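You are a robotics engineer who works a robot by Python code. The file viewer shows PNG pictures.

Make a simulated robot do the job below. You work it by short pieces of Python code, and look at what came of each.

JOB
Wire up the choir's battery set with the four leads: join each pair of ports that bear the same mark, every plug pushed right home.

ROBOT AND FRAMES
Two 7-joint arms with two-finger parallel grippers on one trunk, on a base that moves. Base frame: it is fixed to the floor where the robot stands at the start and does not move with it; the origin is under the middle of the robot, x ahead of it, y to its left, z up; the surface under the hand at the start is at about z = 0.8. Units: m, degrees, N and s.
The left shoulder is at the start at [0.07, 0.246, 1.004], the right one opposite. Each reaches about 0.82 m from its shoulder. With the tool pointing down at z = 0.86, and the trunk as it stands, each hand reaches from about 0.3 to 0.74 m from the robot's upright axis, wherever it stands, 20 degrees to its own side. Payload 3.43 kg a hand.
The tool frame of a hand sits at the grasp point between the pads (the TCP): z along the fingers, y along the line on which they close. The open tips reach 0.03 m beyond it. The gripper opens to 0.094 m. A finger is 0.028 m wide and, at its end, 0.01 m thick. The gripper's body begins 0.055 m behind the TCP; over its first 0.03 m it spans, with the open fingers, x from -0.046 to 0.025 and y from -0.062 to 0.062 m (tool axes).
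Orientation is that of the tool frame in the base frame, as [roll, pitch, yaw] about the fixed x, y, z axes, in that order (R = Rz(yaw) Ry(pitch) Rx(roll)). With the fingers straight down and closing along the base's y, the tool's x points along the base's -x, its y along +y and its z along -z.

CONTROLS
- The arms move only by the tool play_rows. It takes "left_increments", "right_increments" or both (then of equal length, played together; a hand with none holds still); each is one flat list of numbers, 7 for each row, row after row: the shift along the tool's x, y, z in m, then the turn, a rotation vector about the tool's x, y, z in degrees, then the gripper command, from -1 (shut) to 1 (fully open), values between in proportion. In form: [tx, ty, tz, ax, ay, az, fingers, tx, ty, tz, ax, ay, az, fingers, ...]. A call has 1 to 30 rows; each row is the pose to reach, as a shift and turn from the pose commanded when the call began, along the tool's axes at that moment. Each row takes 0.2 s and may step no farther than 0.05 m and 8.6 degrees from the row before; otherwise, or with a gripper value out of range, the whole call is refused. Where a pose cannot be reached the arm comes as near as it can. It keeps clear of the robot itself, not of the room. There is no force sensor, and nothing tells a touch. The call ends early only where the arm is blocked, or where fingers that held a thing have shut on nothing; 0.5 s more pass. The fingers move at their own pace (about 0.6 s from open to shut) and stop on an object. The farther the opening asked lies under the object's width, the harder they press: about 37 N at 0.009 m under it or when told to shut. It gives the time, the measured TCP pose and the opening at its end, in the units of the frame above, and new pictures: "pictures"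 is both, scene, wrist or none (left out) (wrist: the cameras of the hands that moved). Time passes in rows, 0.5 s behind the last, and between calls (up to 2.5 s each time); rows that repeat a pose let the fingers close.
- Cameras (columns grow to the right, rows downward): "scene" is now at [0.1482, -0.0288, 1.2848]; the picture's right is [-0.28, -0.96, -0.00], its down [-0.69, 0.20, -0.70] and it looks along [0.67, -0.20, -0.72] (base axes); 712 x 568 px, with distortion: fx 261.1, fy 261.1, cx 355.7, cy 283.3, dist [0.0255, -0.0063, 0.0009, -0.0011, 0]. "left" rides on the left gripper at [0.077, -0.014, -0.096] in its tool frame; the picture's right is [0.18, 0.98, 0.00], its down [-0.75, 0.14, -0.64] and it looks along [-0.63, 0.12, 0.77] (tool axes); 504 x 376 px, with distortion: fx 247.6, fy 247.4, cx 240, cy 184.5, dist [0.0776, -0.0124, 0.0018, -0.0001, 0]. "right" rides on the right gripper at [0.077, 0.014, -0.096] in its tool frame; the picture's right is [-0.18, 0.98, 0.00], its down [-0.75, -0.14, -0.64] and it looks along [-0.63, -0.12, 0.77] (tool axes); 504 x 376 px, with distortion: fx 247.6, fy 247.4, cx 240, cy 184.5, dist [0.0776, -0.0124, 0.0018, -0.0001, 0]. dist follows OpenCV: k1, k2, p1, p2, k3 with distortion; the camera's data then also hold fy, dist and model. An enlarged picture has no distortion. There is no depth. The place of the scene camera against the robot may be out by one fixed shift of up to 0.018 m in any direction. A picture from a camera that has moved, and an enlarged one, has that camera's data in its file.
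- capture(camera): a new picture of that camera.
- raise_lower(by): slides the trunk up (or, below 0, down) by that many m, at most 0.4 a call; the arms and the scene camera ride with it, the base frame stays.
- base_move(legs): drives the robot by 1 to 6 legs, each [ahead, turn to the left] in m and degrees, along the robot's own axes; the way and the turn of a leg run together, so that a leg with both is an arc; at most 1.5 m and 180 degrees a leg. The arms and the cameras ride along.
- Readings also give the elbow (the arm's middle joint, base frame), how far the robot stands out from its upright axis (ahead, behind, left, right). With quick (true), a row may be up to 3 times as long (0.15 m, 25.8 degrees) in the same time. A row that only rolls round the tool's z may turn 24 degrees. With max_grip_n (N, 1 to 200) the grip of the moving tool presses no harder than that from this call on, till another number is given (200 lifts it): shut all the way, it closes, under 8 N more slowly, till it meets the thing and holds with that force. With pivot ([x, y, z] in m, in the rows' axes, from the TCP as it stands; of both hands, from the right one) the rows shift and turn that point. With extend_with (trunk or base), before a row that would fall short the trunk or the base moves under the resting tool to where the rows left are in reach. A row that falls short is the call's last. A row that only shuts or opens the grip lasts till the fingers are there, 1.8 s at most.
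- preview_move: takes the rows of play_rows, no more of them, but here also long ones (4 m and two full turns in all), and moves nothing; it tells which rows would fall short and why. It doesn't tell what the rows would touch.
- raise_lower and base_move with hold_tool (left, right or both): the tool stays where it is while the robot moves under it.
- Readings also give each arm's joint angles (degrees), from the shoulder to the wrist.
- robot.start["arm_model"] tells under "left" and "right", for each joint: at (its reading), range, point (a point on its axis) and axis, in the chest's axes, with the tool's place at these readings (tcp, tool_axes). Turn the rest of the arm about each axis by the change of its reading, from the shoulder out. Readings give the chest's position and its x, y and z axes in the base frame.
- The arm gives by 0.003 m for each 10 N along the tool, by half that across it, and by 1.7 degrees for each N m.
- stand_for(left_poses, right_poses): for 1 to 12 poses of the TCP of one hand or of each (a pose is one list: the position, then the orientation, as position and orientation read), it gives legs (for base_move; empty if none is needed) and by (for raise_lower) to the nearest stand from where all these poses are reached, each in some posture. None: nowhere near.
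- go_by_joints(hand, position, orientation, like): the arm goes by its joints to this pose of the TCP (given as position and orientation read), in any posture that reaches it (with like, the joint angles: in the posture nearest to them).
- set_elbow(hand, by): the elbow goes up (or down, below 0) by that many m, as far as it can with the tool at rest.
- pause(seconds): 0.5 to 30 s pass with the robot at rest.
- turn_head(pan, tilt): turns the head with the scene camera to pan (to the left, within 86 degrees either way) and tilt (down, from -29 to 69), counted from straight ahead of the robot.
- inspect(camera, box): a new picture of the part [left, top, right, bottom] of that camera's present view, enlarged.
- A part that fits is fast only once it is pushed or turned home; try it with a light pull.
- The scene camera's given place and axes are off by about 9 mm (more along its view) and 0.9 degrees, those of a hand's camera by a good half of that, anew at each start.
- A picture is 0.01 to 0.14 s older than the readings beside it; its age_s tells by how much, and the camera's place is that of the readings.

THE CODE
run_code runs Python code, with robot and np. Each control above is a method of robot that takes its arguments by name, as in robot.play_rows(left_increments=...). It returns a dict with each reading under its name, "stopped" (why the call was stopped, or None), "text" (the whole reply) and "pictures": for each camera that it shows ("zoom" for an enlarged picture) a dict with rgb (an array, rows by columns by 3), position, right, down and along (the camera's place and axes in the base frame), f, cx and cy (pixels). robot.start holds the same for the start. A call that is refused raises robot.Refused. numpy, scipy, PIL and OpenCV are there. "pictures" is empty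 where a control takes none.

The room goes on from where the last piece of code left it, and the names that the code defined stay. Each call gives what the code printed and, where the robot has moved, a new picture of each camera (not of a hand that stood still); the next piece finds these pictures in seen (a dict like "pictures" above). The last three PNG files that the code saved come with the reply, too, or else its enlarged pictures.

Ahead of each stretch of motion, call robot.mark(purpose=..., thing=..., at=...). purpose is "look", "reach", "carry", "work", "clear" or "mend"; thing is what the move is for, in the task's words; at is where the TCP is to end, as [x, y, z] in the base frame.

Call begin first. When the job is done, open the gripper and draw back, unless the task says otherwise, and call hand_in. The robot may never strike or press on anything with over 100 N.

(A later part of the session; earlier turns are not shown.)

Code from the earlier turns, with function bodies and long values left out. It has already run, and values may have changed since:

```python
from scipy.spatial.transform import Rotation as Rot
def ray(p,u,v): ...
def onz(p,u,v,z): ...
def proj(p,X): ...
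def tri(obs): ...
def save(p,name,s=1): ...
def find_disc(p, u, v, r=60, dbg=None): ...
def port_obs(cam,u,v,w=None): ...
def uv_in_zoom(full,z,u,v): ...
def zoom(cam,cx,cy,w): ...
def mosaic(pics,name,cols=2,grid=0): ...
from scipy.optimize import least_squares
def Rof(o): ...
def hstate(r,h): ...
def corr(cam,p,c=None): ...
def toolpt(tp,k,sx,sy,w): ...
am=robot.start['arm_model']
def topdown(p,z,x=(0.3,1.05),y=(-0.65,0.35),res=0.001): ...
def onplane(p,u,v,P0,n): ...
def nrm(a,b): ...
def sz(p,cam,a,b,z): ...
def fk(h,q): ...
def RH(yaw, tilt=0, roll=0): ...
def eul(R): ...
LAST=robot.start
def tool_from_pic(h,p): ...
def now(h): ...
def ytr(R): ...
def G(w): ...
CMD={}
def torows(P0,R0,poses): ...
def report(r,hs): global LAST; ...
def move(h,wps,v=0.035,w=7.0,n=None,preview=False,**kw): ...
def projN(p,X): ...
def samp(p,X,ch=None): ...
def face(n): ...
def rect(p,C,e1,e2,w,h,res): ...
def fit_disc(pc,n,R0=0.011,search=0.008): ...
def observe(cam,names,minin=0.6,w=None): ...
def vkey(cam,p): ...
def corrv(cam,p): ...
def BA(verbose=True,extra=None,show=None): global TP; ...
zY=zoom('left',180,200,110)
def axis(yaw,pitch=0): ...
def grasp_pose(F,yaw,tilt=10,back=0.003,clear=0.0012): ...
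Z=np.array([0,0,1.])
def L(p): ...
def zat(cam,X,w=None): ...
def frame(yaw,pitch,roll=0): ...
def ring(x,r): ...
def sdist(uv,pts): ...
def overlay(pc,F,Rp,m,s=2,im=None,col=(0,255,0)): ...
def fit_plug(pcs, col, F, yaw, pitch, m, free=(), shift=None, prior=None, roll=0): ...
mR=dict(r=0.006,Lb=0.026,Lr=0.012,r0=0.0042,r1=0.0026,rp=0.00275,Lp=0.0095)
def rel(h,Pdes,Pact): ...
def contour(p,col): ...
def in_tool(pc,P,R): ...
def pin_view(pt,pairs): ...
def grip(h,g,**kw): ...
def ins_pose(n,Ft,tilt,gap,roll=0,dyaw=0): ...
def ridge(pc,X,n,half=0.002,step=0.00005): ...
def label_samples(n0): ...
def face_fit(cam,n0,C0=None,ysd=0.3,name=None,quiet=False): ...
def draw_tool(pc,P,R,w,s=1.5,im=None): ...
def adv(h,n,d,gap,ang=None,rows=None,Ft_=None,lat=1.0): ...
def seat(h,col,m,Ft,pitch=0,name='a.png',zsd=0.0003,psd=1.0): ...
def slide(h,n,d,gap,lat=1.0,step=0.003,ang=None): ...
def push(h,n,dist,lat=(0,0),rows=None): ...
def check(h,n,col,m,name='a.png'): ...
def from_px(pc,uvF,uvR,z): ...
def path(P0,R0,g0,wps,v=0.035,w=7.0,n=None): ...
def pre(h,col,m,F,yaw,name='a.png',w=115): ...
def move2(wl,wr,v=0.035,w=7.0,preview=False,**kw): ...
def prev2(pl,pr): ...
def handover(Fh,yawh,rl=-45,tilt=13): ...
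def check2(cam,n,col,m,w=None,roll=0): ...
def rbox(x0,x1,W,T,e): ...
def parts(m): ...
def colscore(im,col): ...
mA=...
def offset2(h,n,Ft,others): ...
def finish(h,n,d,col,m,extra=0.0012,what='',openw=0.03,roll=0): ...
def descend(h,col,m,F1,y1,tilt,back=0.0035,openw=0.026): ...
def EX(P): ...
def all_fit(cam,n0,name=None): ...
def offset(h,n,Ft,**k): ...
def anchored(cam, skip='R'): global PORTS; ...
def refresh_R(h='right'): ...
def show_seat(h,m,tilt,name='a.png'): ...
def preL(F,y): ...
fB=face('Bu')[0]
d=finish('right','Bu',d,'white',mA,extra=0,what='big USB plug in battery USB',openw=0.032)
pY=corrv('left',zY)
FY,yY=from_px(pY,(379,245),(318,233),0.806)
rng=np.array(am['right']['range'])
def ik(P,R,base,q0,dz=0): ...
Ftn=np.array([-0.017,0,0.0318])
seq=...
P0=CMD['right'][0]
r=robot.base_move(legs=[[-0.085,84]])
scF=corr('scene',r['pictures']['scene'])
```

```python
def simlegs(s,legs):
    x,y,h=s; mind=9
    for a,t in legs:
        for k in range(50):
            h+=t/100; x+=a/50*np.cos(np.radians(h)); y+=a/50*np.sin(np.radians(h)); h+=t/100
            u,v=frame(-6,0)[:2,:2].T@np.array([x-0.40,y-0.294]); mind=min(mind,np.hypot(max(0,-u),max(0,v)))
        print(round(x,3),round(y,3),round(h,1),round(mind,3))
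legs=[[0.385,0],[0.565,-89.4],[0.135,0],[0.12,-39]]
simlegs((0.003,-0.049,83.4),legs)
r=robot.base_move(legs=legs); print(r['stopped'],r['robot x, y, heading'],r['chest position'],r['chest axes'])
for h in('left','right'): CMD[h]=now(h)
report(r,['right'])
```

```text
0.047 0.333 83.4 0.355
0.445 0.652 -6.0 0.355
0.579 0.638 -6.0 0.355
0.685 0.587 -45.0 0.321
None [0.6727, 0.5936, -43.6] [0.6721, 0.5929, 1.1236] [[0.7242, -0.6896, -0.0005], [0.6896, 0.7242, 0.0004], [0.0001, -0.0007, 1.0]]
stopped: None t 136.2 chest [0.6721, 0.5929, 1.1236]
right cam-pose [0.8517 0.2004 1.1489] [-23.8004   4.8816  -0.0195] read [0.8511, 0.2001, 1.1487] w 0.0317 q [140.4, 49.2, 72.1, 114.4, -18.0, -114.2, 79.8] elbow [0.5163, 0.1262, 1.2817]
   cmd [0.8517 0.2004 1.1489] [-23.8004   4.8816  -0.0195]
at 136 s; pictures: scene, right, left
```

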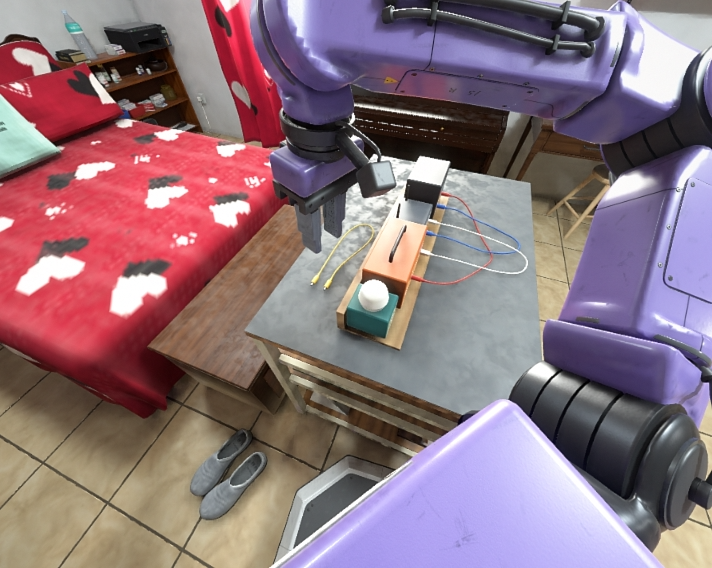

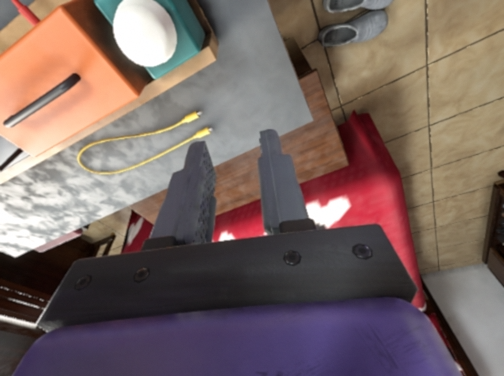

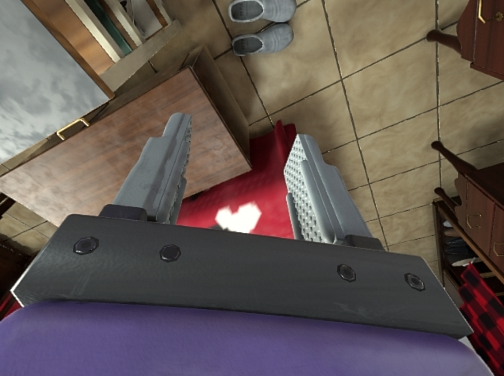

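```python
sc=corr('scene',seen['scene'])
YP={}
for n,(a,b) in dict(near=((326,286),(331,278)),far=((313,283),(319,274))).items(): YP[n]=from_px(sc,a,b,0.806)
mid=(YP['near'][0]+YP['far'][0])/2-[0,0.012,0]
zs=zat('scene',mid,50); zr=zat('right',mid,84); i1=i2=None
for n in YP:
    F,y,p,_=fit_plug([corr('right',zr),corr('scene',zs)],'yellow',*YP[n],0,mR,shift=[1e-5,0.001],prior=lambda F,y,p:[p/0.2,(F[2]-0.806)/0.0005]); YP[n]=(F,y)
    i1=overlay(corr('right',zr),F,frame(y,0),mR,s=1.4,im=i1); i2=overlay(corr('scene',zs),F,frame(y,0),mR,s=1,im=i2)
mosaic([i1,i2],'a.png')
zz=zoom('right',140,140,190); save(topdown(corr('right',zz),0.803,x=(0.8,1.05),y=(-0.3,0.15),res=0.0005),'b.png')
save(zoom('scene',420,260,190),'c.png',1.4)
```

```text
F [0.9285 0.0561 0.8057] yaw 82.29 pitch 0.03 sd [0.16 0.29 0.44 0.11 0.19] {} shifts [-0.     -0.0001 -0.2518  0.2776] [281, 377]
F [0.9679 0.0518 0.8064] yaw 82.12 pitch -0.16 sd [0.19 0.26 0.44 0.11 0.19] {} shifts [-0.0004  0.0003 -1.9072  2.6155] [282, 489]
a.png cell 712 571
at 136 s; pictures: a.png, b.png, c.png
```

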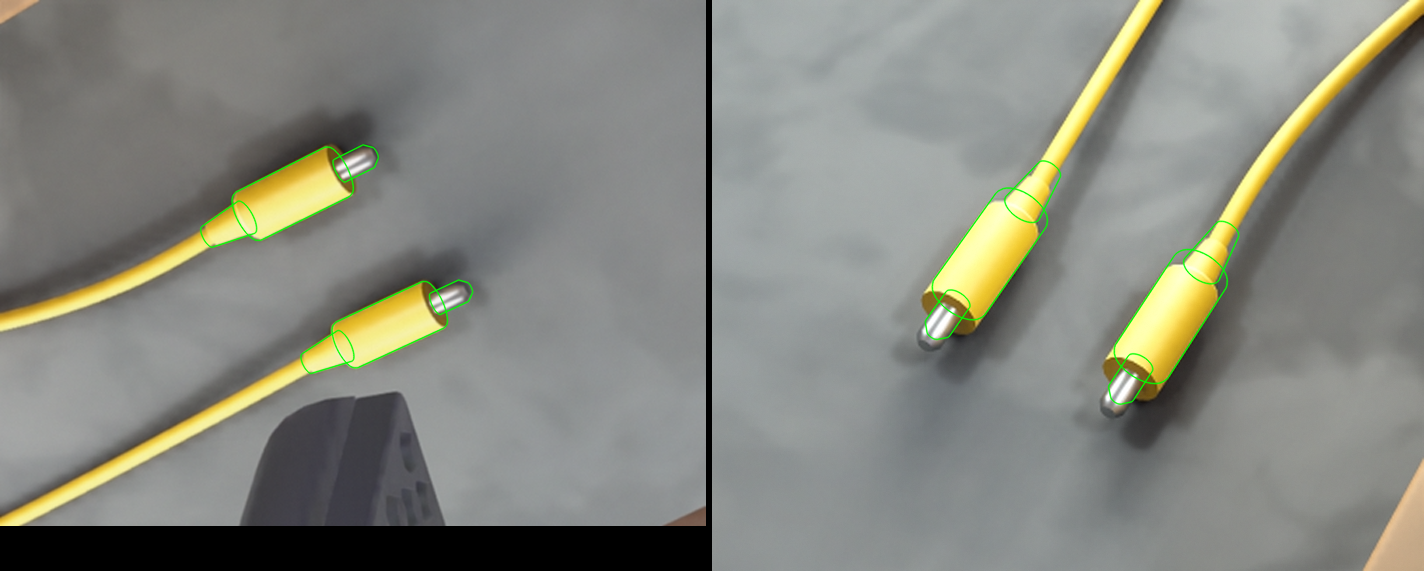

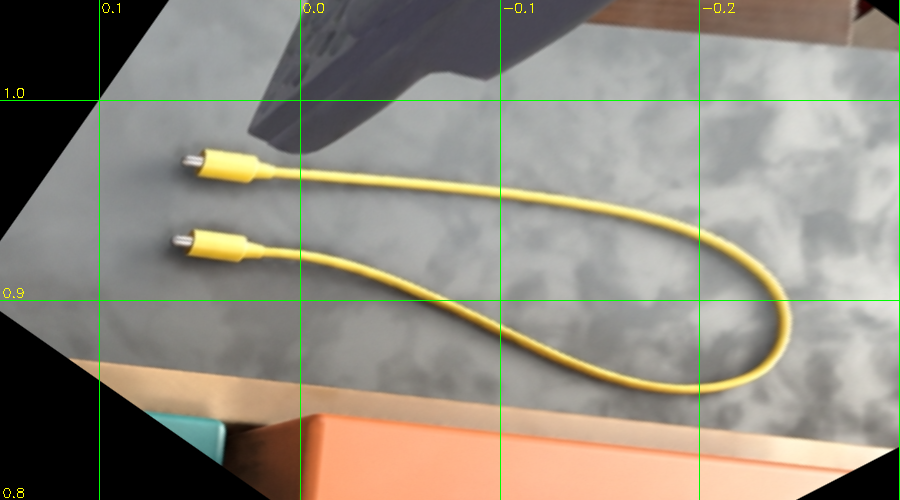

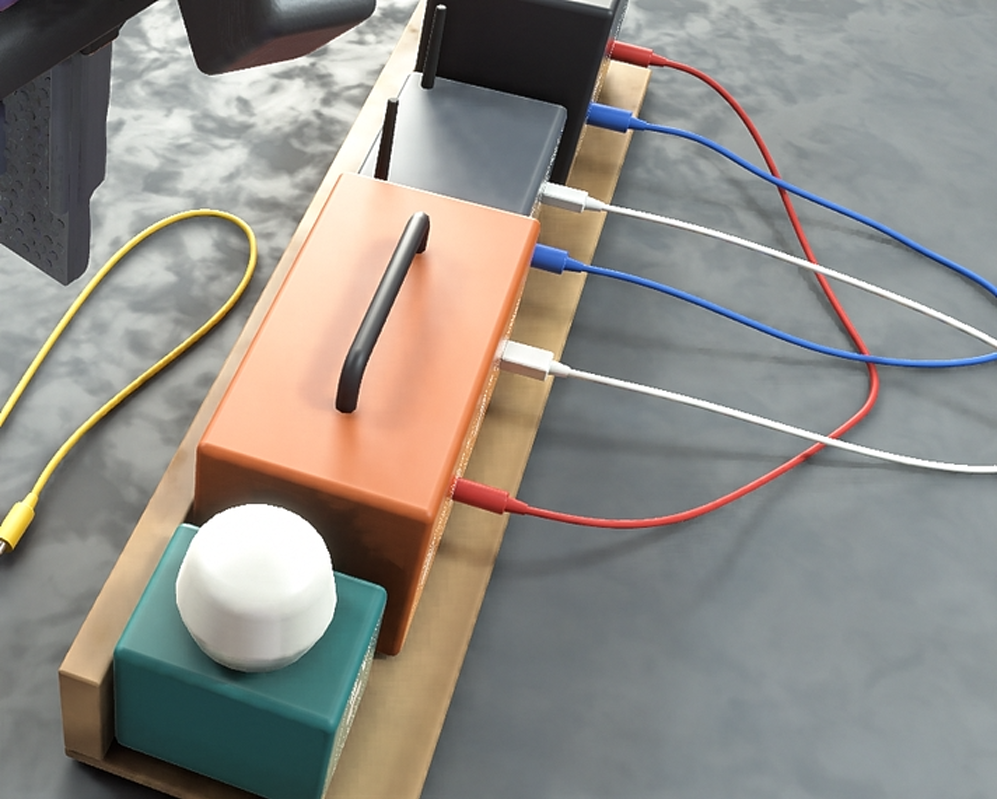

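```python
F1,y1=YP['near']; Pg=grasp_pose(F1,y1,tilt=13,back=0.0035,clear=0.0008)
W=[(np.array([0.915,0.07,0.99]),(55,11,0),G(0.03)),(Pg+0.022*Z-axis(y1)*0.004,(y1,13,0),G(0.03))]
move('right',W,preview=True)
robot.mark(purpose='reach',thing='yellow lead, first plug',at=L(Pg))
r=move('right',W)
if not r['stopped']: Ft=descend('right','yellow',mR,F1,y1,13,openw=0.025)
```

```text
17 rows; every row is in reach
stopped: None t 140.2 chest [0.6718, 0.5945, 1.1242]
right cam-pose [0.9224 0.0321 0.8568] [82.6197 13.0086  0.1138] read [0.9231, 0.0293, 0.8554] w 0.0317 q [79.6, 42.7, 92.0, 74.5, -51.6, -101.7, -64.1] elbow [0.5969, 0.0813, 1.0845]
   cmd [0.9248 0.0286 0.8551] [82.2855 13.      0.    ]
F [0.9285 0.0591 0.8079] yaw 82.60 pitch 0.03 sd [0.1  0.27 0.29 0.1  0.1 ] {} shifts [0.     0.0004] [302]
F in tool [-0.0159 -0.0028  0.0539] ahead of corner 7.4 rear corner over table 22.6
stopped: None t 141.3 chest [0.6718, 0.5945, 1.1242]
right cam-pose [0.9279 0.0342 0.8336] [82.6179 12.9188  0.0461] read [0.9256, 0.0336, 0.833] w 0.027 q [77.9, 41.1, 91.1, 72.9, -53.6, -98.5, -65.7] elbow [0.6032, 0.0855, 1.0761]
   cmd [0.9279 0.0322 0.833 ] [82.5952 13.      0.    ]
F [0.9291 0.0575 0.8063] yaw 82.33 pitch 0.04 sd [0.1  0.28 0.26 0.12 0.1 ] {} shifts [0.     0.0002] [275]
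F in tool [-0.0165  0.0018  0.0318] ahead of corner 3.0 rear corner over table 1.0
stopped: None t 141.9 chest [0.6717, 0.5945, 1.1242]
right cam-pose [0.9279 0.0341 0.8335] [82.6094 12.9154  0.0622] read [0.9256, 0.0335, 0.8328] w 0.0107 q [77.9, 41.1, 91.1, 72.8, -53.6, -98.5, -65.8] elbow [0.606, 0.0876, 1.0739]
   cmd [0.9279 0.0322 0.833 ] [82.5952 13.      0.    ]
F [0.9309 0.0573 0.8063] yaw 82.45 pitch 0.23 sd [0.09 0.17 0.16 0.13 0.27] {} shifts [-0.      0.0003] [229]
seat [-0.0167 -0.      0.0317] was [-0.0165  0.      0.0318]
at 142 s; pictures: scene, right, a.png
```

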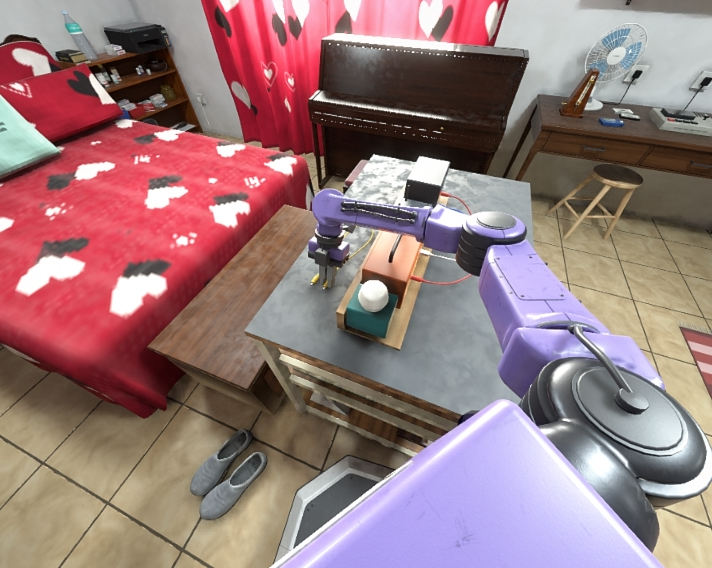

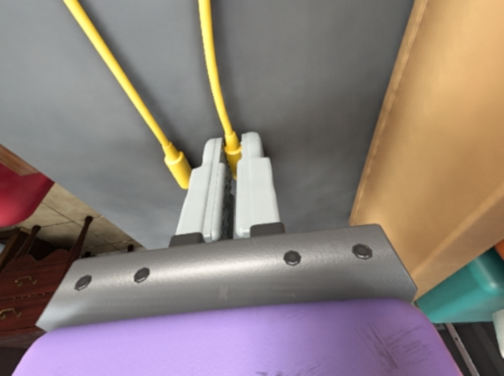

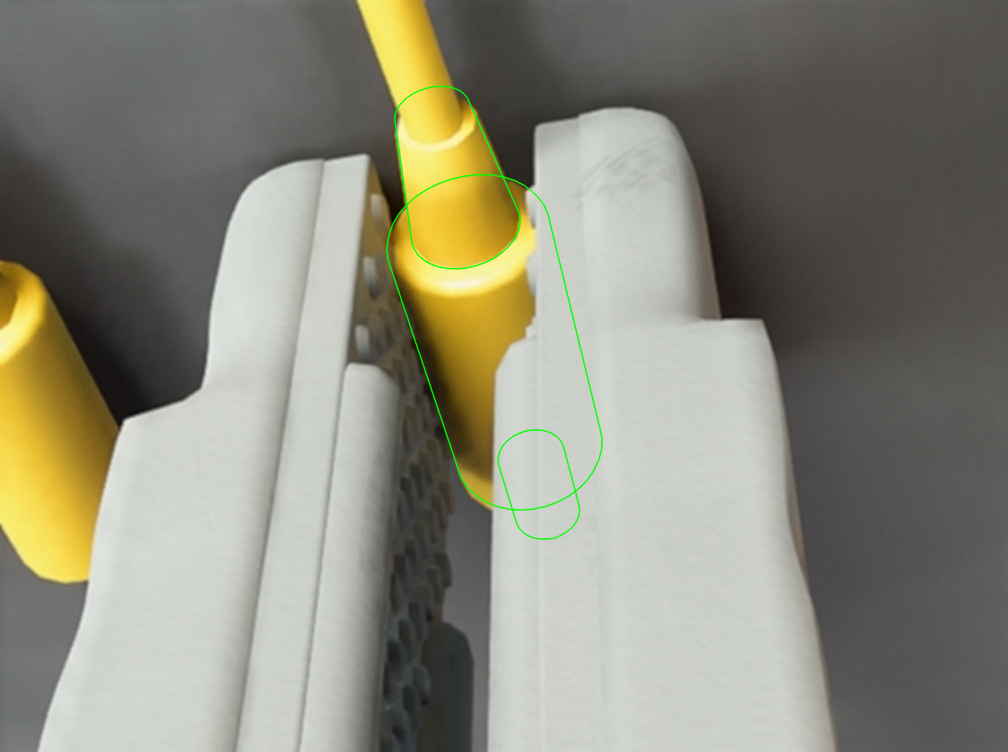

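```python
Ft=np.array([-0.0167,0.0,0.0318])
Pp=ins_pose('B6',Ft,13,0.0145)
robot.mark(purpose='carry',thing='yellow lead over the battery to its 6 V port',at=L(Pp))
r=robot.raise_lower(by=0.13)
for h in('left','right'): CMD[h]=now(h)
report(r,['right'])
W1=[(np.array([0.95,0.0,1.22]),(35,28,0),-1),(np.array([0.95,0.02,1.45]),(-15,52,0),-1),(np.array([0.93,0.02,1.62]),(-40,60,0),-1)]
W2=[(np.array([0.77,-0.02,1.63]),(-55,60,0),-1),(np.array([0.61,0.02,1.61]),(-70,50,0),-1)]
W3=[(np.array([0.6,0.03,1.42]),(-65,35,0),-1),(np.array([0.52,0.0,1.2]),(-45,15,0),-1),(np.array([0.56,-0.04,0.98]),(-20,13,0),-1),(Pp,(-6,13,0),-1)]
q=np.array(LAST['right_joint angles'])
for P,a,g in W1+W2+W3:
    q,e,el=ik(P,RH(*a),(0.672,0.594,-43.6),q,0.25); print(np.round(P,2),np.round(q),'err %.1f'%e,'elbow',np.round(el,2))
prev2(None,W1+W2+W3); move('right',W1,preview=True)
```

```text
stopped: None t 144.2 chest [0.6717, 0.594, 1.2533]
right cam-pose [0.9271 0.0347 0.9629] [82.5153 12.9232  0.1832] read [0.9269, 0.0329, 0.9616] w 0.0107 q [78.1, 41.2, 90.9, 73.0, -53.4, -98.6, -65.7] elbow [0.6044, 0.0862, 1.2062]
   cmd [0.9271 0.0347 0.9629] [82.5153 12.9232  0.1832]
[0.95 0.   1.22] [ 102.   46.   93.   70.  -30. -105.  -18.] err 0.0 elbow [0.58 0.08 1.3 ]
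[0.95 0.02 1.45] [124.  50.  96.  83. -54. -86.  35.] err 0.0 elbow [0.53 0.1  1.37]
[0.93 0.02 1.62] [142.  31.  91.  57. -60. -99.  55.] err 0.0 elbow [0.58 0.17 1.46]
[ 0.77 -0.02  1.63] [ 150.   48.   91.   69.  -60. -117.   66.] err 0.0 elbow [0.5  0.15 1.44]
[0.61 0.02 1.61] [ 170.   58.   79.   78.  -28. -158.   99.] err 0.0 elbow [0.42 0.18 1.43]
[0.6  0.03 1.42] [ 170.   87.   71.  112.  -14. -164.  114.] err 14.3 elbow [0.37 0.15 1.3 ]
[0.52 0.   1.2 ] [  87.  123.  114.  121.  -40. -114.   39.] err 0.0 elbow [0.28 0.27 1.27]
[ 0.56 -0.04  0.98] [ 68. 110.  91. 111. -65. -68.  -7.] err 0.0 elbow [0.31 0.21 1.28]
[ 0.67 -0.06  0.88] [122.  77.  20.  95. -64. -46. -20.] err 0.0 elbow [0.42 0.11 1.27]
right hand would fall short: row 6, 7, 8, 9 (row 6: joint 1, 6 at its end (1 is at the shoulder); short by 0.131 m and 13.0 degrees; another posture of the arm reaches the last pose; with extend_with the robot looks for a place from which the rows are in reach)
22 rows; every row is in reach
at 144 s; pictures: scene, right, left
```

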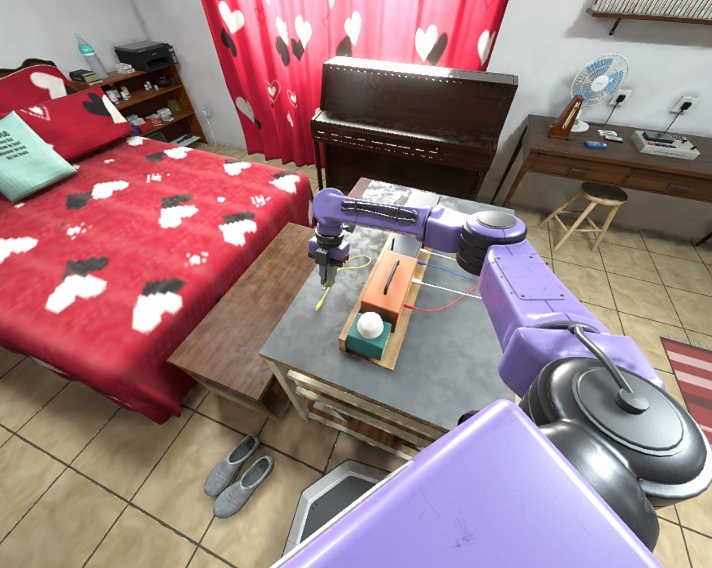

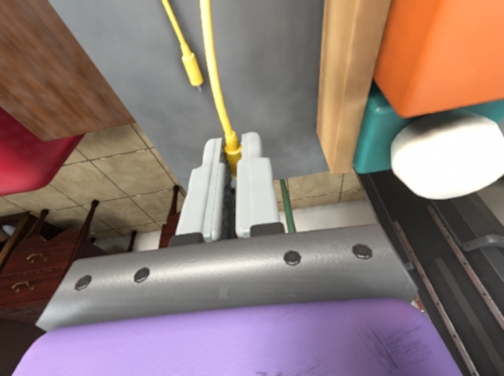

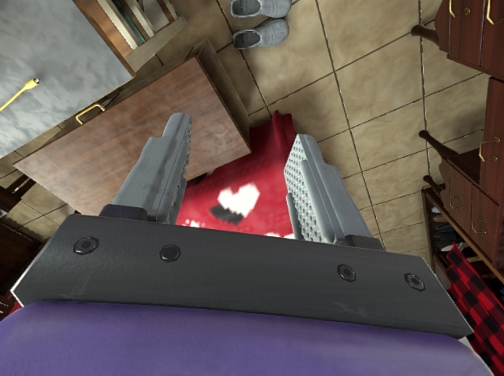

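```python
A_=np.array
opts={
'a':([(A_([0.78,0.0,1.63]),(-35,70,0),-1),(A_([0.63,0.05,1.61]),(-30,75,0),-1)],[(A_([0.62,0.06,1.42]),(-25,65,0),-1),(A_([0.57,0.02,1.2]),(-20,35,0),-1),(A_([0.58,-0.04,0.98]),(-12,13,0),-1),(Pp,(-6,13,0),-1)]),
'b':([(A_([0.78,-0.02,1.63]),(-50,75,0),-1),(A_([0.62,0.02,1.61]),(-55,80,0),-1)],[(A_([0.61,0.03,1.42]),(-50,70,0),-1),(A_([0.56,0.0,1.2]),(-35,35,0),-1),(A_([0.58,-0.04,0.98]),(-15,13,0),-1),(Pp,(-6,13,0),-1)]),
'c':([(A_([0.79,0.03,1.63]),(-25,70,0),-1),(A_([0.63,0.09,1.61]),(-10,75,0),-1)],[(A_([0.62,0.09,1.42]),(-6,65,0),-1),(A_([0.57,0.04,1.2]),(-6,35,0),-1),(A_([0.58,-0.04,0.98]),(-6,13,0),-1),(Pp,(-6,13,0),-1)])}
for k,(w2,w3) in opts.items():
    print(k); q=np.array(LAST['right_joint angles'])
    for P,a,g in W1+w2+w3:
        q,e,el=ik(P,RH(*a),(0.672,0.594,-43.6),q,0.25); print('  ',np.round(P,2),np.round(q),'err %.1f'%e,'elbow',np.round(el,2))
    prev2(None,W1+w2+w3)
```

```text
a
   [0.95 0.   1.22] [ 102.   46.   93.   70.  -30. -105.  -18.] err 0.0 elbow [0.58 0.08 1.3 ]
   [0.95 0.02 1.45] [124.  50.  96.  83. -54. -86.  35.] err 0.0 elbow [0.53 0.1  1.37]
   [0.93 0.02 1.62] [142.  31.  91.  57. -60. -99.  55.] err 0.0 elbow [0.58 0.17 1.46]
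   [0.78 0.   1.63] [146.  58.  97.  79. -59. -98.  47.] err 0.0 elbow [0.47 0.14 1.41]
   [0.63 0.05 1.61] [ 150.   78.  108.   94.  -44. -111.   48.] err 0.0 elbow [0.39 0.14 1.33]
   [0.62 0.06 1.42] [ 94. 123. 137. 123. -29. -79.  17.] err 0.0 elbow [0.27 0.28 1.27]
   [0.57 0.02 1.2 ] [ 84. 132. 111. 126. -36. -83.  -5.] err 0.0 elbow [0.27 0.32 1.28]
   [ 0.58 -0.04  0.98] [ 63. 107.  96. 110. -63. -68. -13.] err 0.0 elbow [0.32 0.2  1.28]
   [ 0.67 -0.06  0.88] [122.  77.  20.  95. -64. -46. -20.] err 0.0 elbow [0.42 0.11 1.27]
every row is in reach
b
   [0.95 0.   1.22] [ 102.   46.   93.   70.  -30. -105.  -18.] err 0.0 elbow [0.58 0.08 1.3 ]
   [0.95 0.02 1.45] [124.  50.  96.  83. -54. -86.  35.] err 0.0 elbow [0.53 0.1  1.37]
   [0.93 0.02 1.62] [142.  31.  91.  57. -60. -99.  55.] err 0.0 elbow [0.58 0.17 1.46]
   [ 0.78 -0.02  1.63] [148.  57.  93.  84. -75. -96.  59.] err 0.0 elbow [0.46 0.14 1.41]
   [0.62 0.02 1.61] [ 151.   78.  106.  103.  -67. -113.   63.] err 0.0 elbow [0.39 0.14 1.33]
   [0.61 0.03 1.42] [ 95. 124. 138. 132. -59. -74.  44.] err 0.0 elbow [0.27 0.29 1.26]
   [0.56 0.   1.2 ] [ 85. 133. 112. 127. -46. -79.  10.] err 0.0 elbow [0.27 0.32 1.28]
   [ 0.58 -0.04  0.98] [ 64. 107.  96. 110. -64. -68. -10.] err 0.0 elbow [0.32 0.2  1.28]
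   [ 0.67 -0.06  0.88] [122.  77.  20.  95. -64. -46. -20.] err 0.0 elbow [0.42 0.11 1.27]
every row is in reach
c
   [0.95 0.   1.22] [ 102.   46.   93.   70.  -30. -105.  -18.] err 0.0 elbow [0.58 0.08 1.3 ]
   [0.95 0.02 1.45] [124.  50.  96.  83. -54. -86.  35.] err 0.0 elbow [0.53 0.1  1.37]
   [0.93 0.02 1.62] [142.  31.  91.  57. -60. -99.  55.] err 0.0 elbow [0.58 0.17 1.46]
   [0.79 0.03 1.63] [144.  58. 101.  80. -51. -97.  42.] err 0.0 elbow [0.47 0.13 1.4 ]
   [0.63 0.09 1.61] [ 150.   79.  109.   90.  -25. -111.   39.] err 0.0 elbow [0.38 0.14 1.33]
   [0.62 0.09 1.42] [ 93. 123. 135. 118.  -8. -87.   1.] err 0.0 elbow [0.28 0.28 1.27]
   [0.57 0.04 1.2 ] [ 84. 132. 111. 125. -27. -90. -17.] err 0.0 elbow [0.27 0.32 1.28]
   [ 0.58 -0.04  0.98] [ 63. 107.  97. 109. -61. -69. -20.] err 0.0 elbow [0.32 0.19 1.28]
   [ 0.67 -0.06  0.88] [122.  77.  20.  95. -64. -46. -20.] err 0.0 elbow [0.42 0.11 1.27]
every row is in reach
at 144 s; pictures: scene
```

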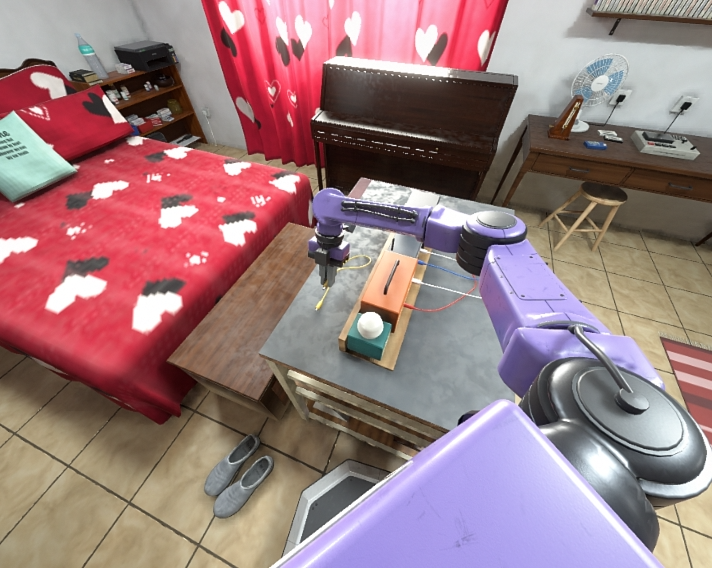

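```python
W1=[(A_([0.95,0.0,1.22]),(35,28,0),-1),(A_([0.95,0.02,1.45]),(-12,54,0),-1),(A_([0.92,0.02,1.64]),(-30,66,0),-1)]
move('right',W1,preview=True)
r=move('right',W1)
save(zoom('scene',340,200,380),'a.png',1.4)
```

```text
23 rows; every row is in reach
stopped: None t 149.3 chest [0.6714, 0.5945, 1.2534]
right cam-pose [0.9178 0.019  1.6395] [-29.8782  65.9576  -0.1536] read [0.9169, 0.0184, 1.6387] w 0.0107 q [141.2, 35.4, 95.3, 58.3, -59.2, -91.8, 42.3] elbow [0.5671, 0.154, 1.4564]
   cmd [0.92 0.02 1.64] [-30.  66.   0.]
at 149 s; pictures: scene, right, a.png
```

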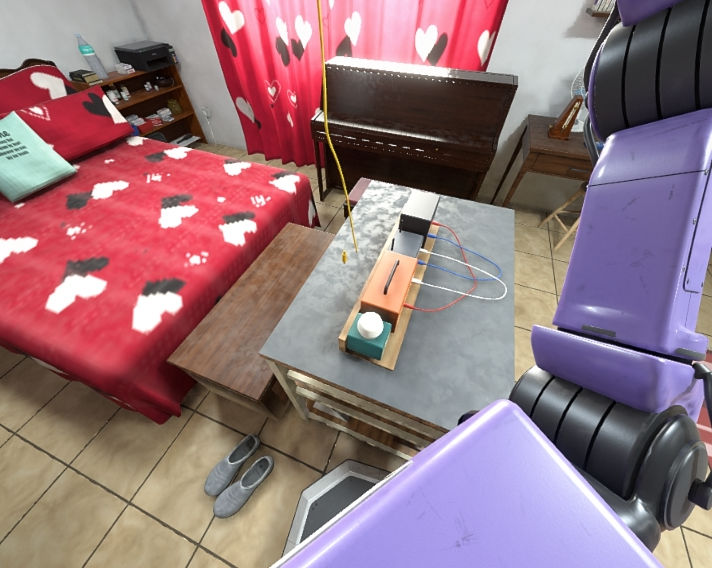

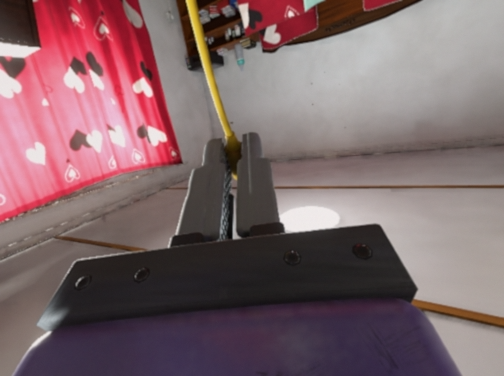

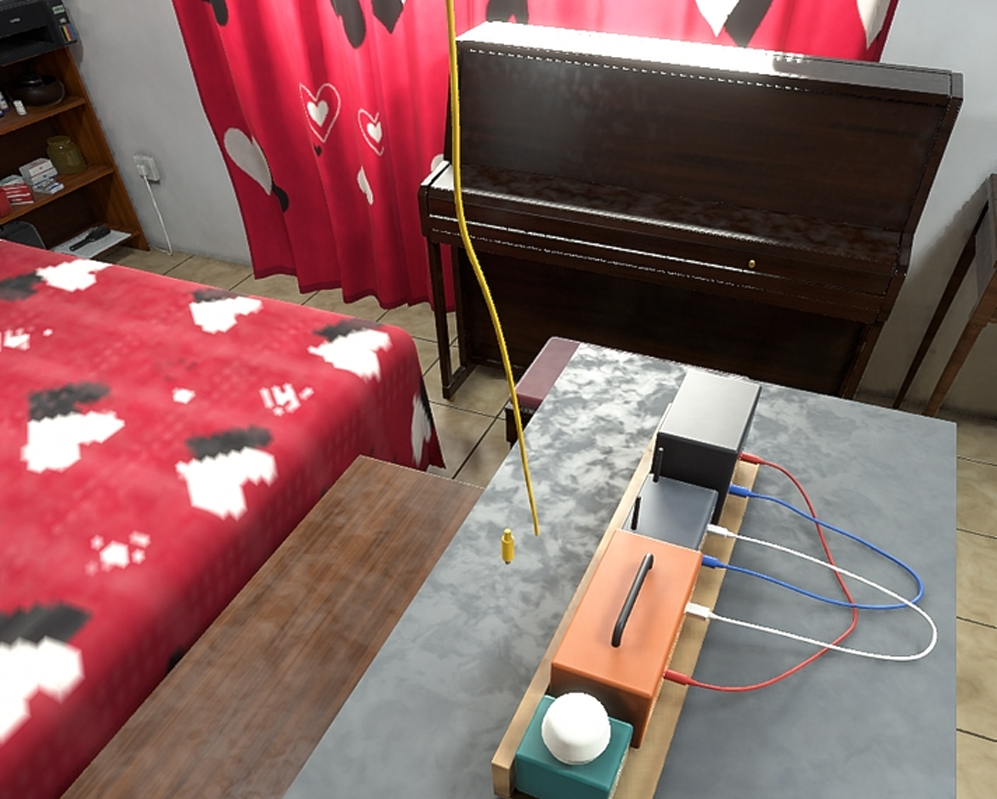

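```python
sc=corr('scene',seen['scene']); o,d_=ray(sc,345,264)
for y in(0.0,0.03,0.06,0.09): print(o+d_*(y-o[1])/d_[1])
lp=robot.capture(camera='left')['pictures']['left']; print(seen['scene'].get('age_s'),lp.get('age_s'))
mosaic([zoom('scene',348,245,100),lp],'a.png')
```

```text
[ 0.8906 -0.      0.9794]
[0.8805 0.03   1.0132]
[0.8703 0.06   1.0469]
[0.8602 0.09   1.0807]
0.11 0.107
a.png cell 712 571
at 152 s; pictures: a.png
```

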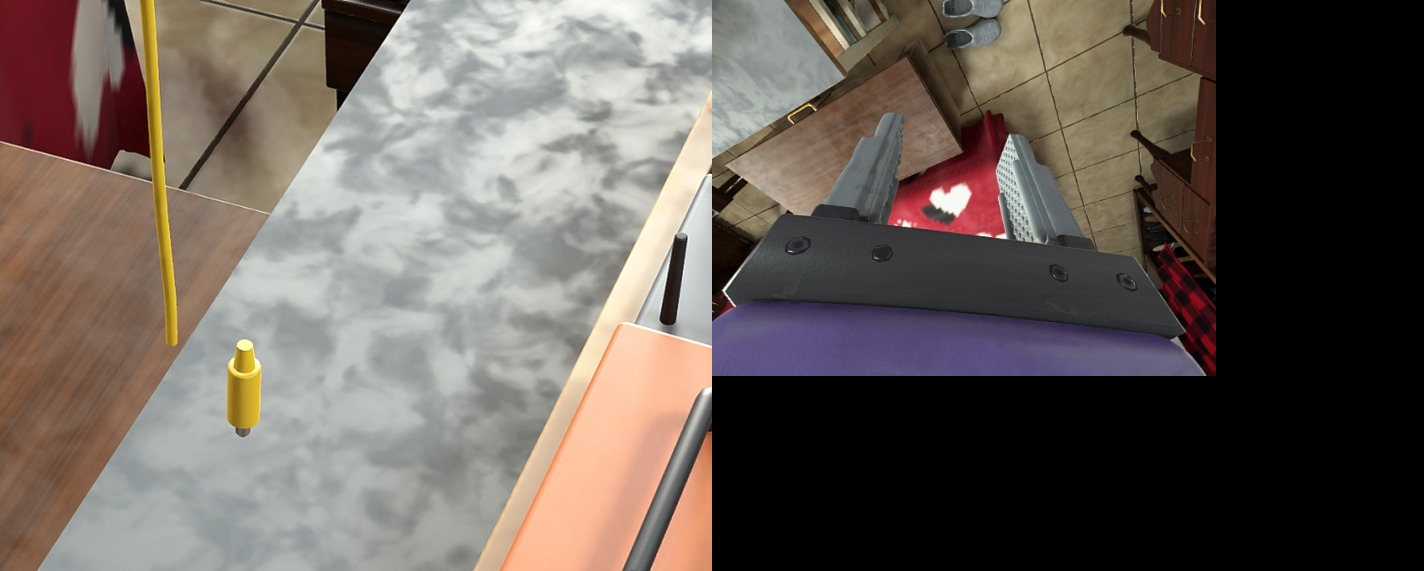

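```python
W2=[(A_([0.78,0.05,1.645]),(-22,72,0),-1),(A_([0.62,0.11,1.62]),(-8,75,0),-1)]
W3=[(A_([0.615,0.11,1.44]),(-6,68,0),-1)]
move('right',W2,n=16,preview=True); prev2(None,W2+W3+[(A_([0.55,0.06,1.2]),(-6,35,0),-1),(A_([0.57,-0.03,0.98]),(-6,13,0),-1),(Pp,(-6,13,0),-1)])
r=move('right',W2,n=16)
```

```text
16 rows; every row is in reach
every row is in reach
stopped: None t 158.2 chest [0.6714, 0.5943, 1.2537]
right cam-pose [0.6192 0.1101 1.6193] [-7.7649 75.29   -0.025 ] read [0.6192, 0.108, 1.6205] w 0.0107 q [155.5, 78.0, 106.1, 88.4, -20.8, -112.8, 40.3] elbow [0.3822, 0.1443, 1.3367]
   cmd [0.62 0.11 1.62] [-8. 75.  0.]
at 158 s; pictures: scene, right
```

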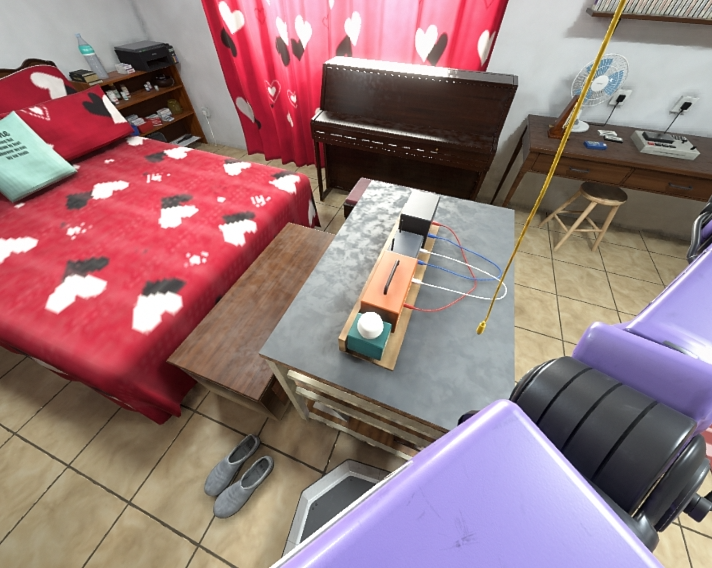

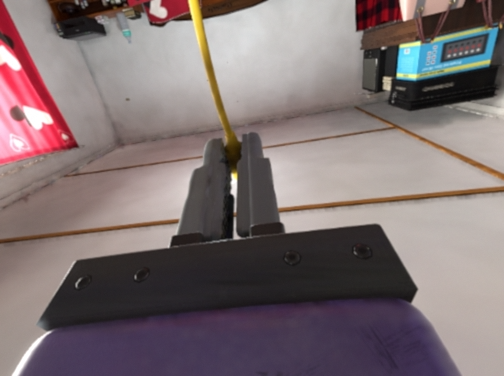

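```python
fB=face('B6')[0]
W3=[(A_([0.635,0.11,1.47]),(-6,70,0),-1),(A_([0.555,0.095,1.33]),(-6,55,0),-1),(A_([0.545,0.04,1.15]),(-6,28,0),-1),(A_([0.59,-0.04,0.98]),(-6,13,0),-1)]
move('right',W3,preview=True,v=0.03)
r=move('right',W3,v=0.03)
show_seat('right',mR,12.9); save(zoom('scene',450,330,200),'b.png',1.4)
```

```text
25 rows; every row is in reach
stopped: None t 166.3 chest [0.6713, 0.5943, 1.2538]
right cam-pose [ 0.5902 -0.0414  0.9795] [-5.9277 13.1287  0.0859] read [0.5902, -0.0417, 0.9794] w 0.0107 q [150.5, 124.3, 37.1, 108.3, -72.6, -111.3, -4.2] elbow [0.3408, 0.2227, 1.1117]
   cmd [ 0.59 -0.04  0.98] [-6. 13.  0.]
at 166 s; pictures: scene, right, a.png, b.png
```

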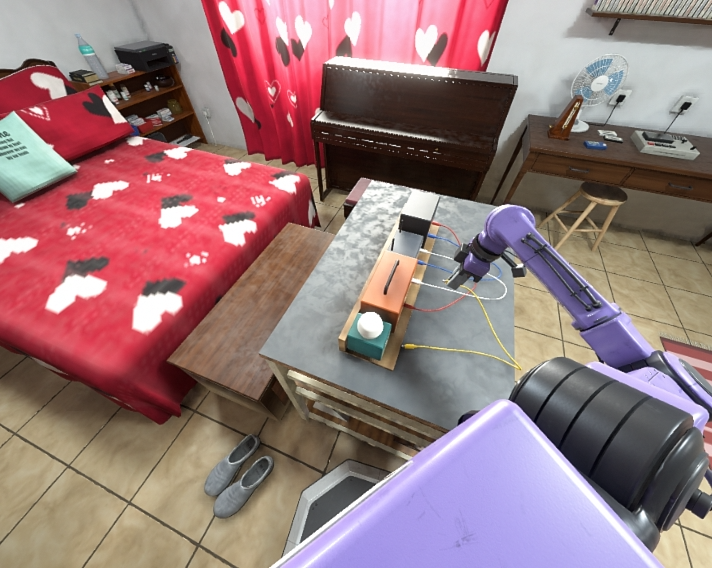

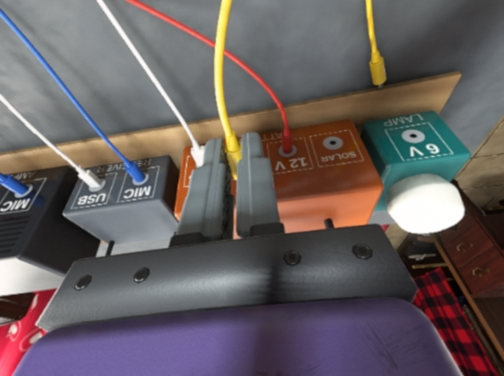

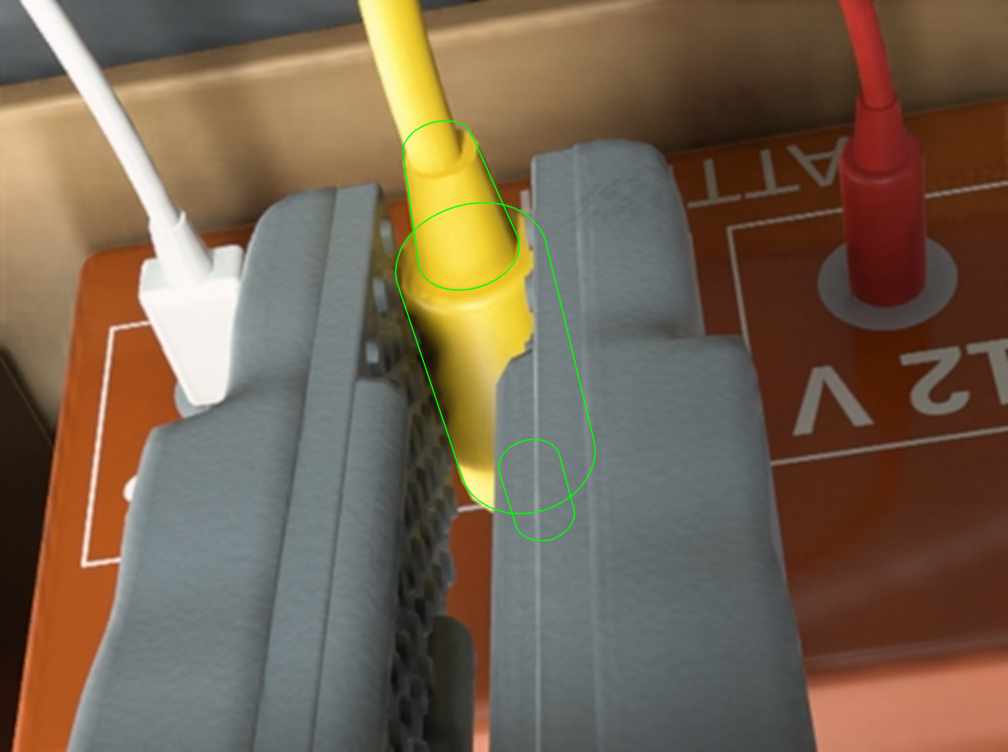

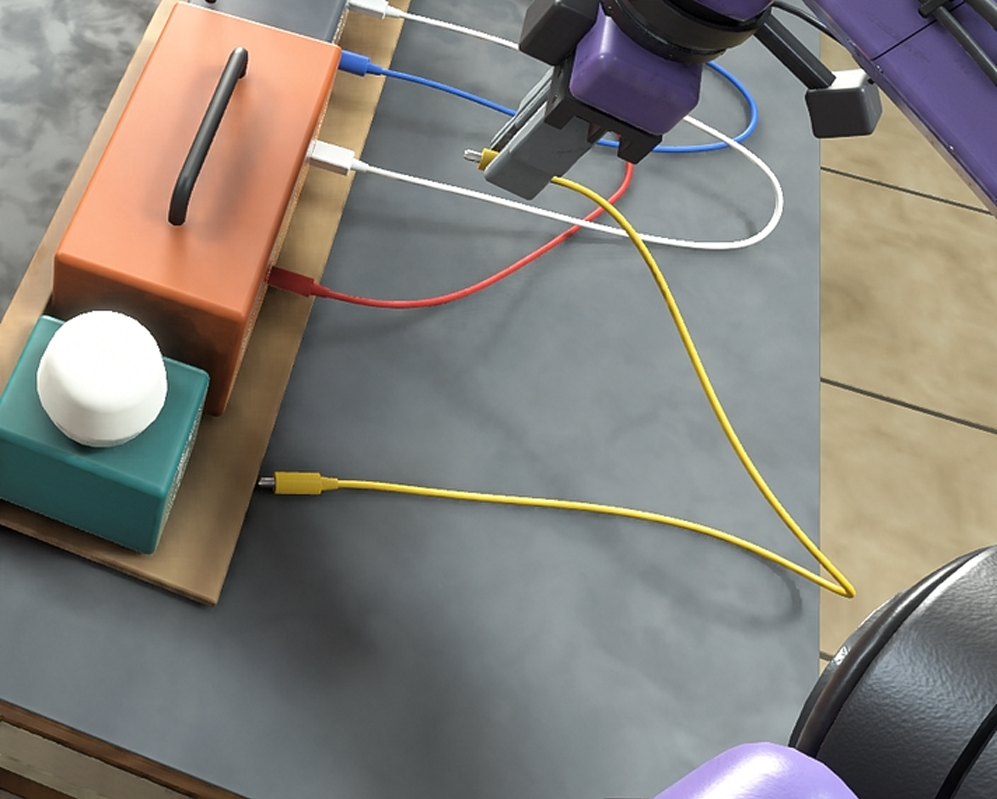

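```python
Cw,_=all_fit('right','B6')
Pp=ins_pose('B6',Ft,13,0.0145)
W=[(Pp-fB*0.025+0.012*Z,(-6.1,13,0),-1),(Pp,(-6.1,13,0),-1)]
move('right',W,preview=True)
r=move('right',W,v=0.025)
d,Cw=offset('right','B6',Ft)
show_seat('right',mR,12.9)
fixS,_,_=anchored('scene',skip='') if False else (None,None,None)
save(zat('scene',Cw-fB*0.01,40),'b.png')
```

```text
right all: offset [ 0.1322 -0.493   0.0601] rot [ 0.0439 -0.2248 -0.0159] {'L6': (236, 0.1), 'Bs': (236, 0.07), 'B12': (190, 0.07), 'B6': (4, 0.07), 'Bu': (63, 0.13), 'Rm': (204, 0.08), 'Ru': (204, 0.08), 'Am': (189, 0.1)}
6 rows; every row is in reach
stopped: None t 168.9 chest [0.6718, 0.5937, 1.2542]
right cam-pose [ 0.6664 -0.0572  0.8757] [-5.8946 13.2311  0.1471] read [0.6661, -0.0575, 0.8754] w 0.0107 q [126.2, 72.4, 12.1, 94.5, -59.2, -41.4, -23.9] elbow [0.429, 0.1059, 1.2866]
   cmd [ 0.6655 -0.0562  0.8767] [-6.1 13.   0. ]
right all: offset [ 1.053  -0.1632 -0.0875] rot [ 0.0824 -0.1731  0.1619] {'L6': (16, 0.13), 'Bs': (236, 0.05), 'B12': (212, 0.06), 'B6': (65, 0.08), 'Bu': (99, 0.08), 'Rm': (203, 0.08), 'Ru': (123, 0.09)}
port - plug front: fwd 14.50 right -0.67 up 0.84 mm hand [-6.0568 13.0675  0.0471] face yaw -6.12
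at 169 s; pictures: scene, right, a.png, b.png
```

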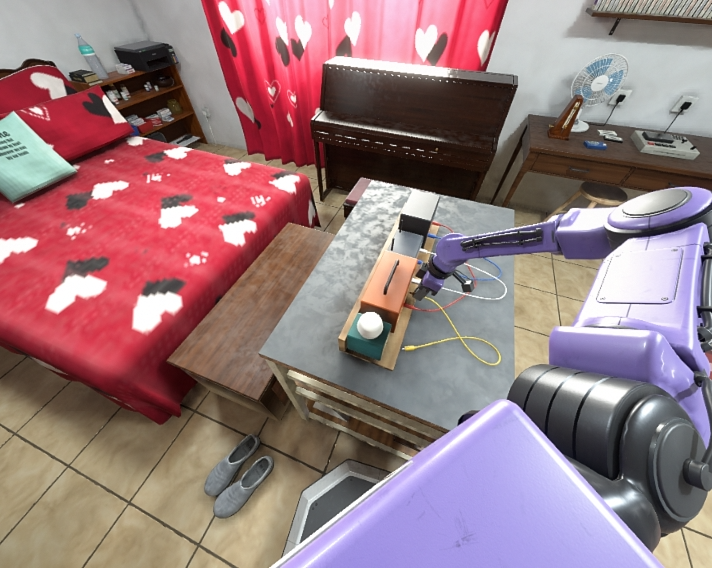

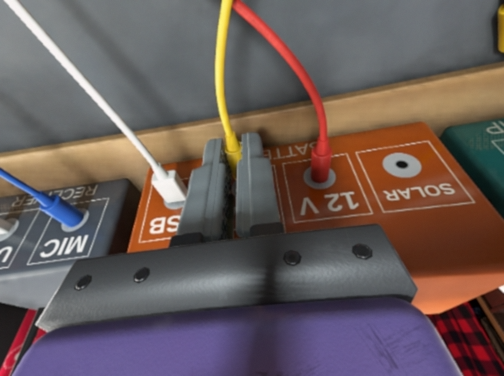

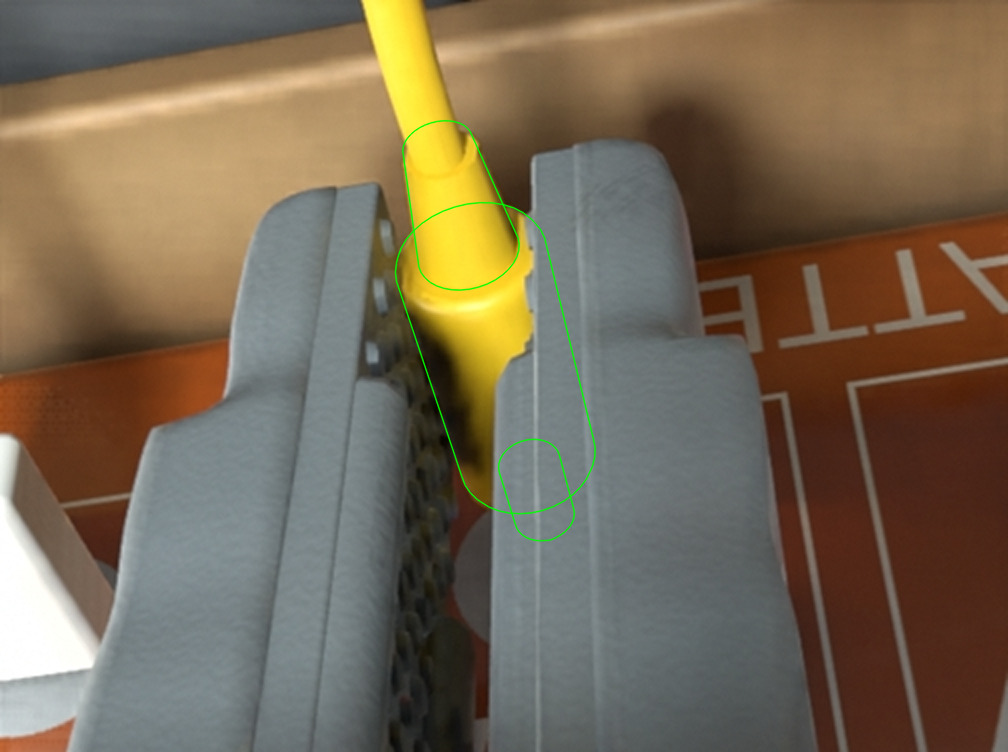

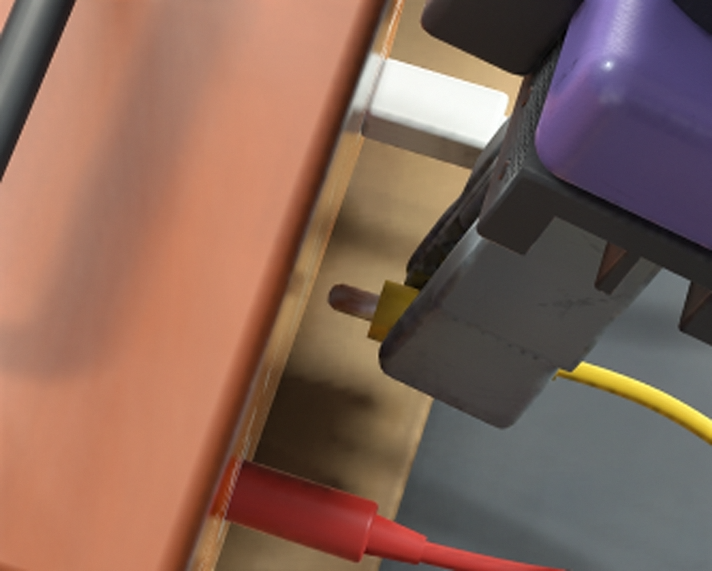

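```python
robot.mark(purpose='work',thing='push yellow plug home in battery 6 V',at=L(CMD['right'][0]+d))
r=slide('right','B6',d,0.004,lat=0.6,step=0.003)
d,Cw=offset('right','B6',Ft)
if d@fB<0.0073 and np.linalg.norm(d-(d@fB)*fB)<0.001:
    r=push('right','B6',0.005)
    d,Cw=offset('right','B6',Ft)
    if d@fB<0.0045:
        r=push('right','B6',0.005)
        d,Cw=offset('right','B6',Ft)
show_seat('right',mR,12.9); save(zat('scene',Cw-fB*0.01,40),'b.png')
```

```text
stopped: None t 170.2 chest [0.6705, 0.5955, 1.2541]
right cam-pose [ 0.6741 -0.057   0.8767] [-5.9186 12.8773  0.0956] read [0.6735, -0.0579, 0.876] w 0.0107 q [124.4, 70.3, 13.4, 93.9, -57.9, -40.9, -23.4] elbow [0.4416, 0.1007, 1.2918]
   cmd [ 0.676  -0.0569  0.8772] [-6.1 13.   0. ]
right all: offset [ 1.1155  0.1525 -0.2239] rot [-0.0377 -0.0727  0.1409] {'Bs': (236, 0.05), 'B12': (210, 0.06), 'B6': (53, 0.1), 'Bu': (128, 0.07), 'Rm': (203, 0.08), 'Ru': (100, 0.09)}
port - plug front: fwd 7.04 right 0.04 up -0.16 mm hand [-6.0597 12.801   0.1256] face yaw -6.12
stopped: None t 171.0 chest [0.6685, 0.5947, 1.2548]
right cam-pose [ 0.6748 -0.0584  0.8767] [-6.0643 12.6596  0.0386] read [0.6756, -0.0578, 0.8771] w 0.0107 q [123.8, 69.3, 13.7, 93.8, -57.6, -40.7, -22.9] elbow [0.4453, 0.1025, 1.2912]
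   cmd [ 0.681  -0.0575  0.8772] [-6.1 13.   0. ]
right all: offset [-0.5901 -1.1907 -0.2716] rot [-0.052  -0.084   0.0151] {'Bs': (236, 0.05), 'B12': (210, 0.06), 'B6': (52, 0.08), 'Bu': (136, 0.07), 'Rm': (202, 0.08), 'Ru': (93, 0.1)}
port - plug front: fwd 4.80 right 0.06 up -0.17 mm hand [-6.0796 12.5706  0.0815] face yaw -6.12
at 171 s; pictures: scene, right, a.png, b.png
```

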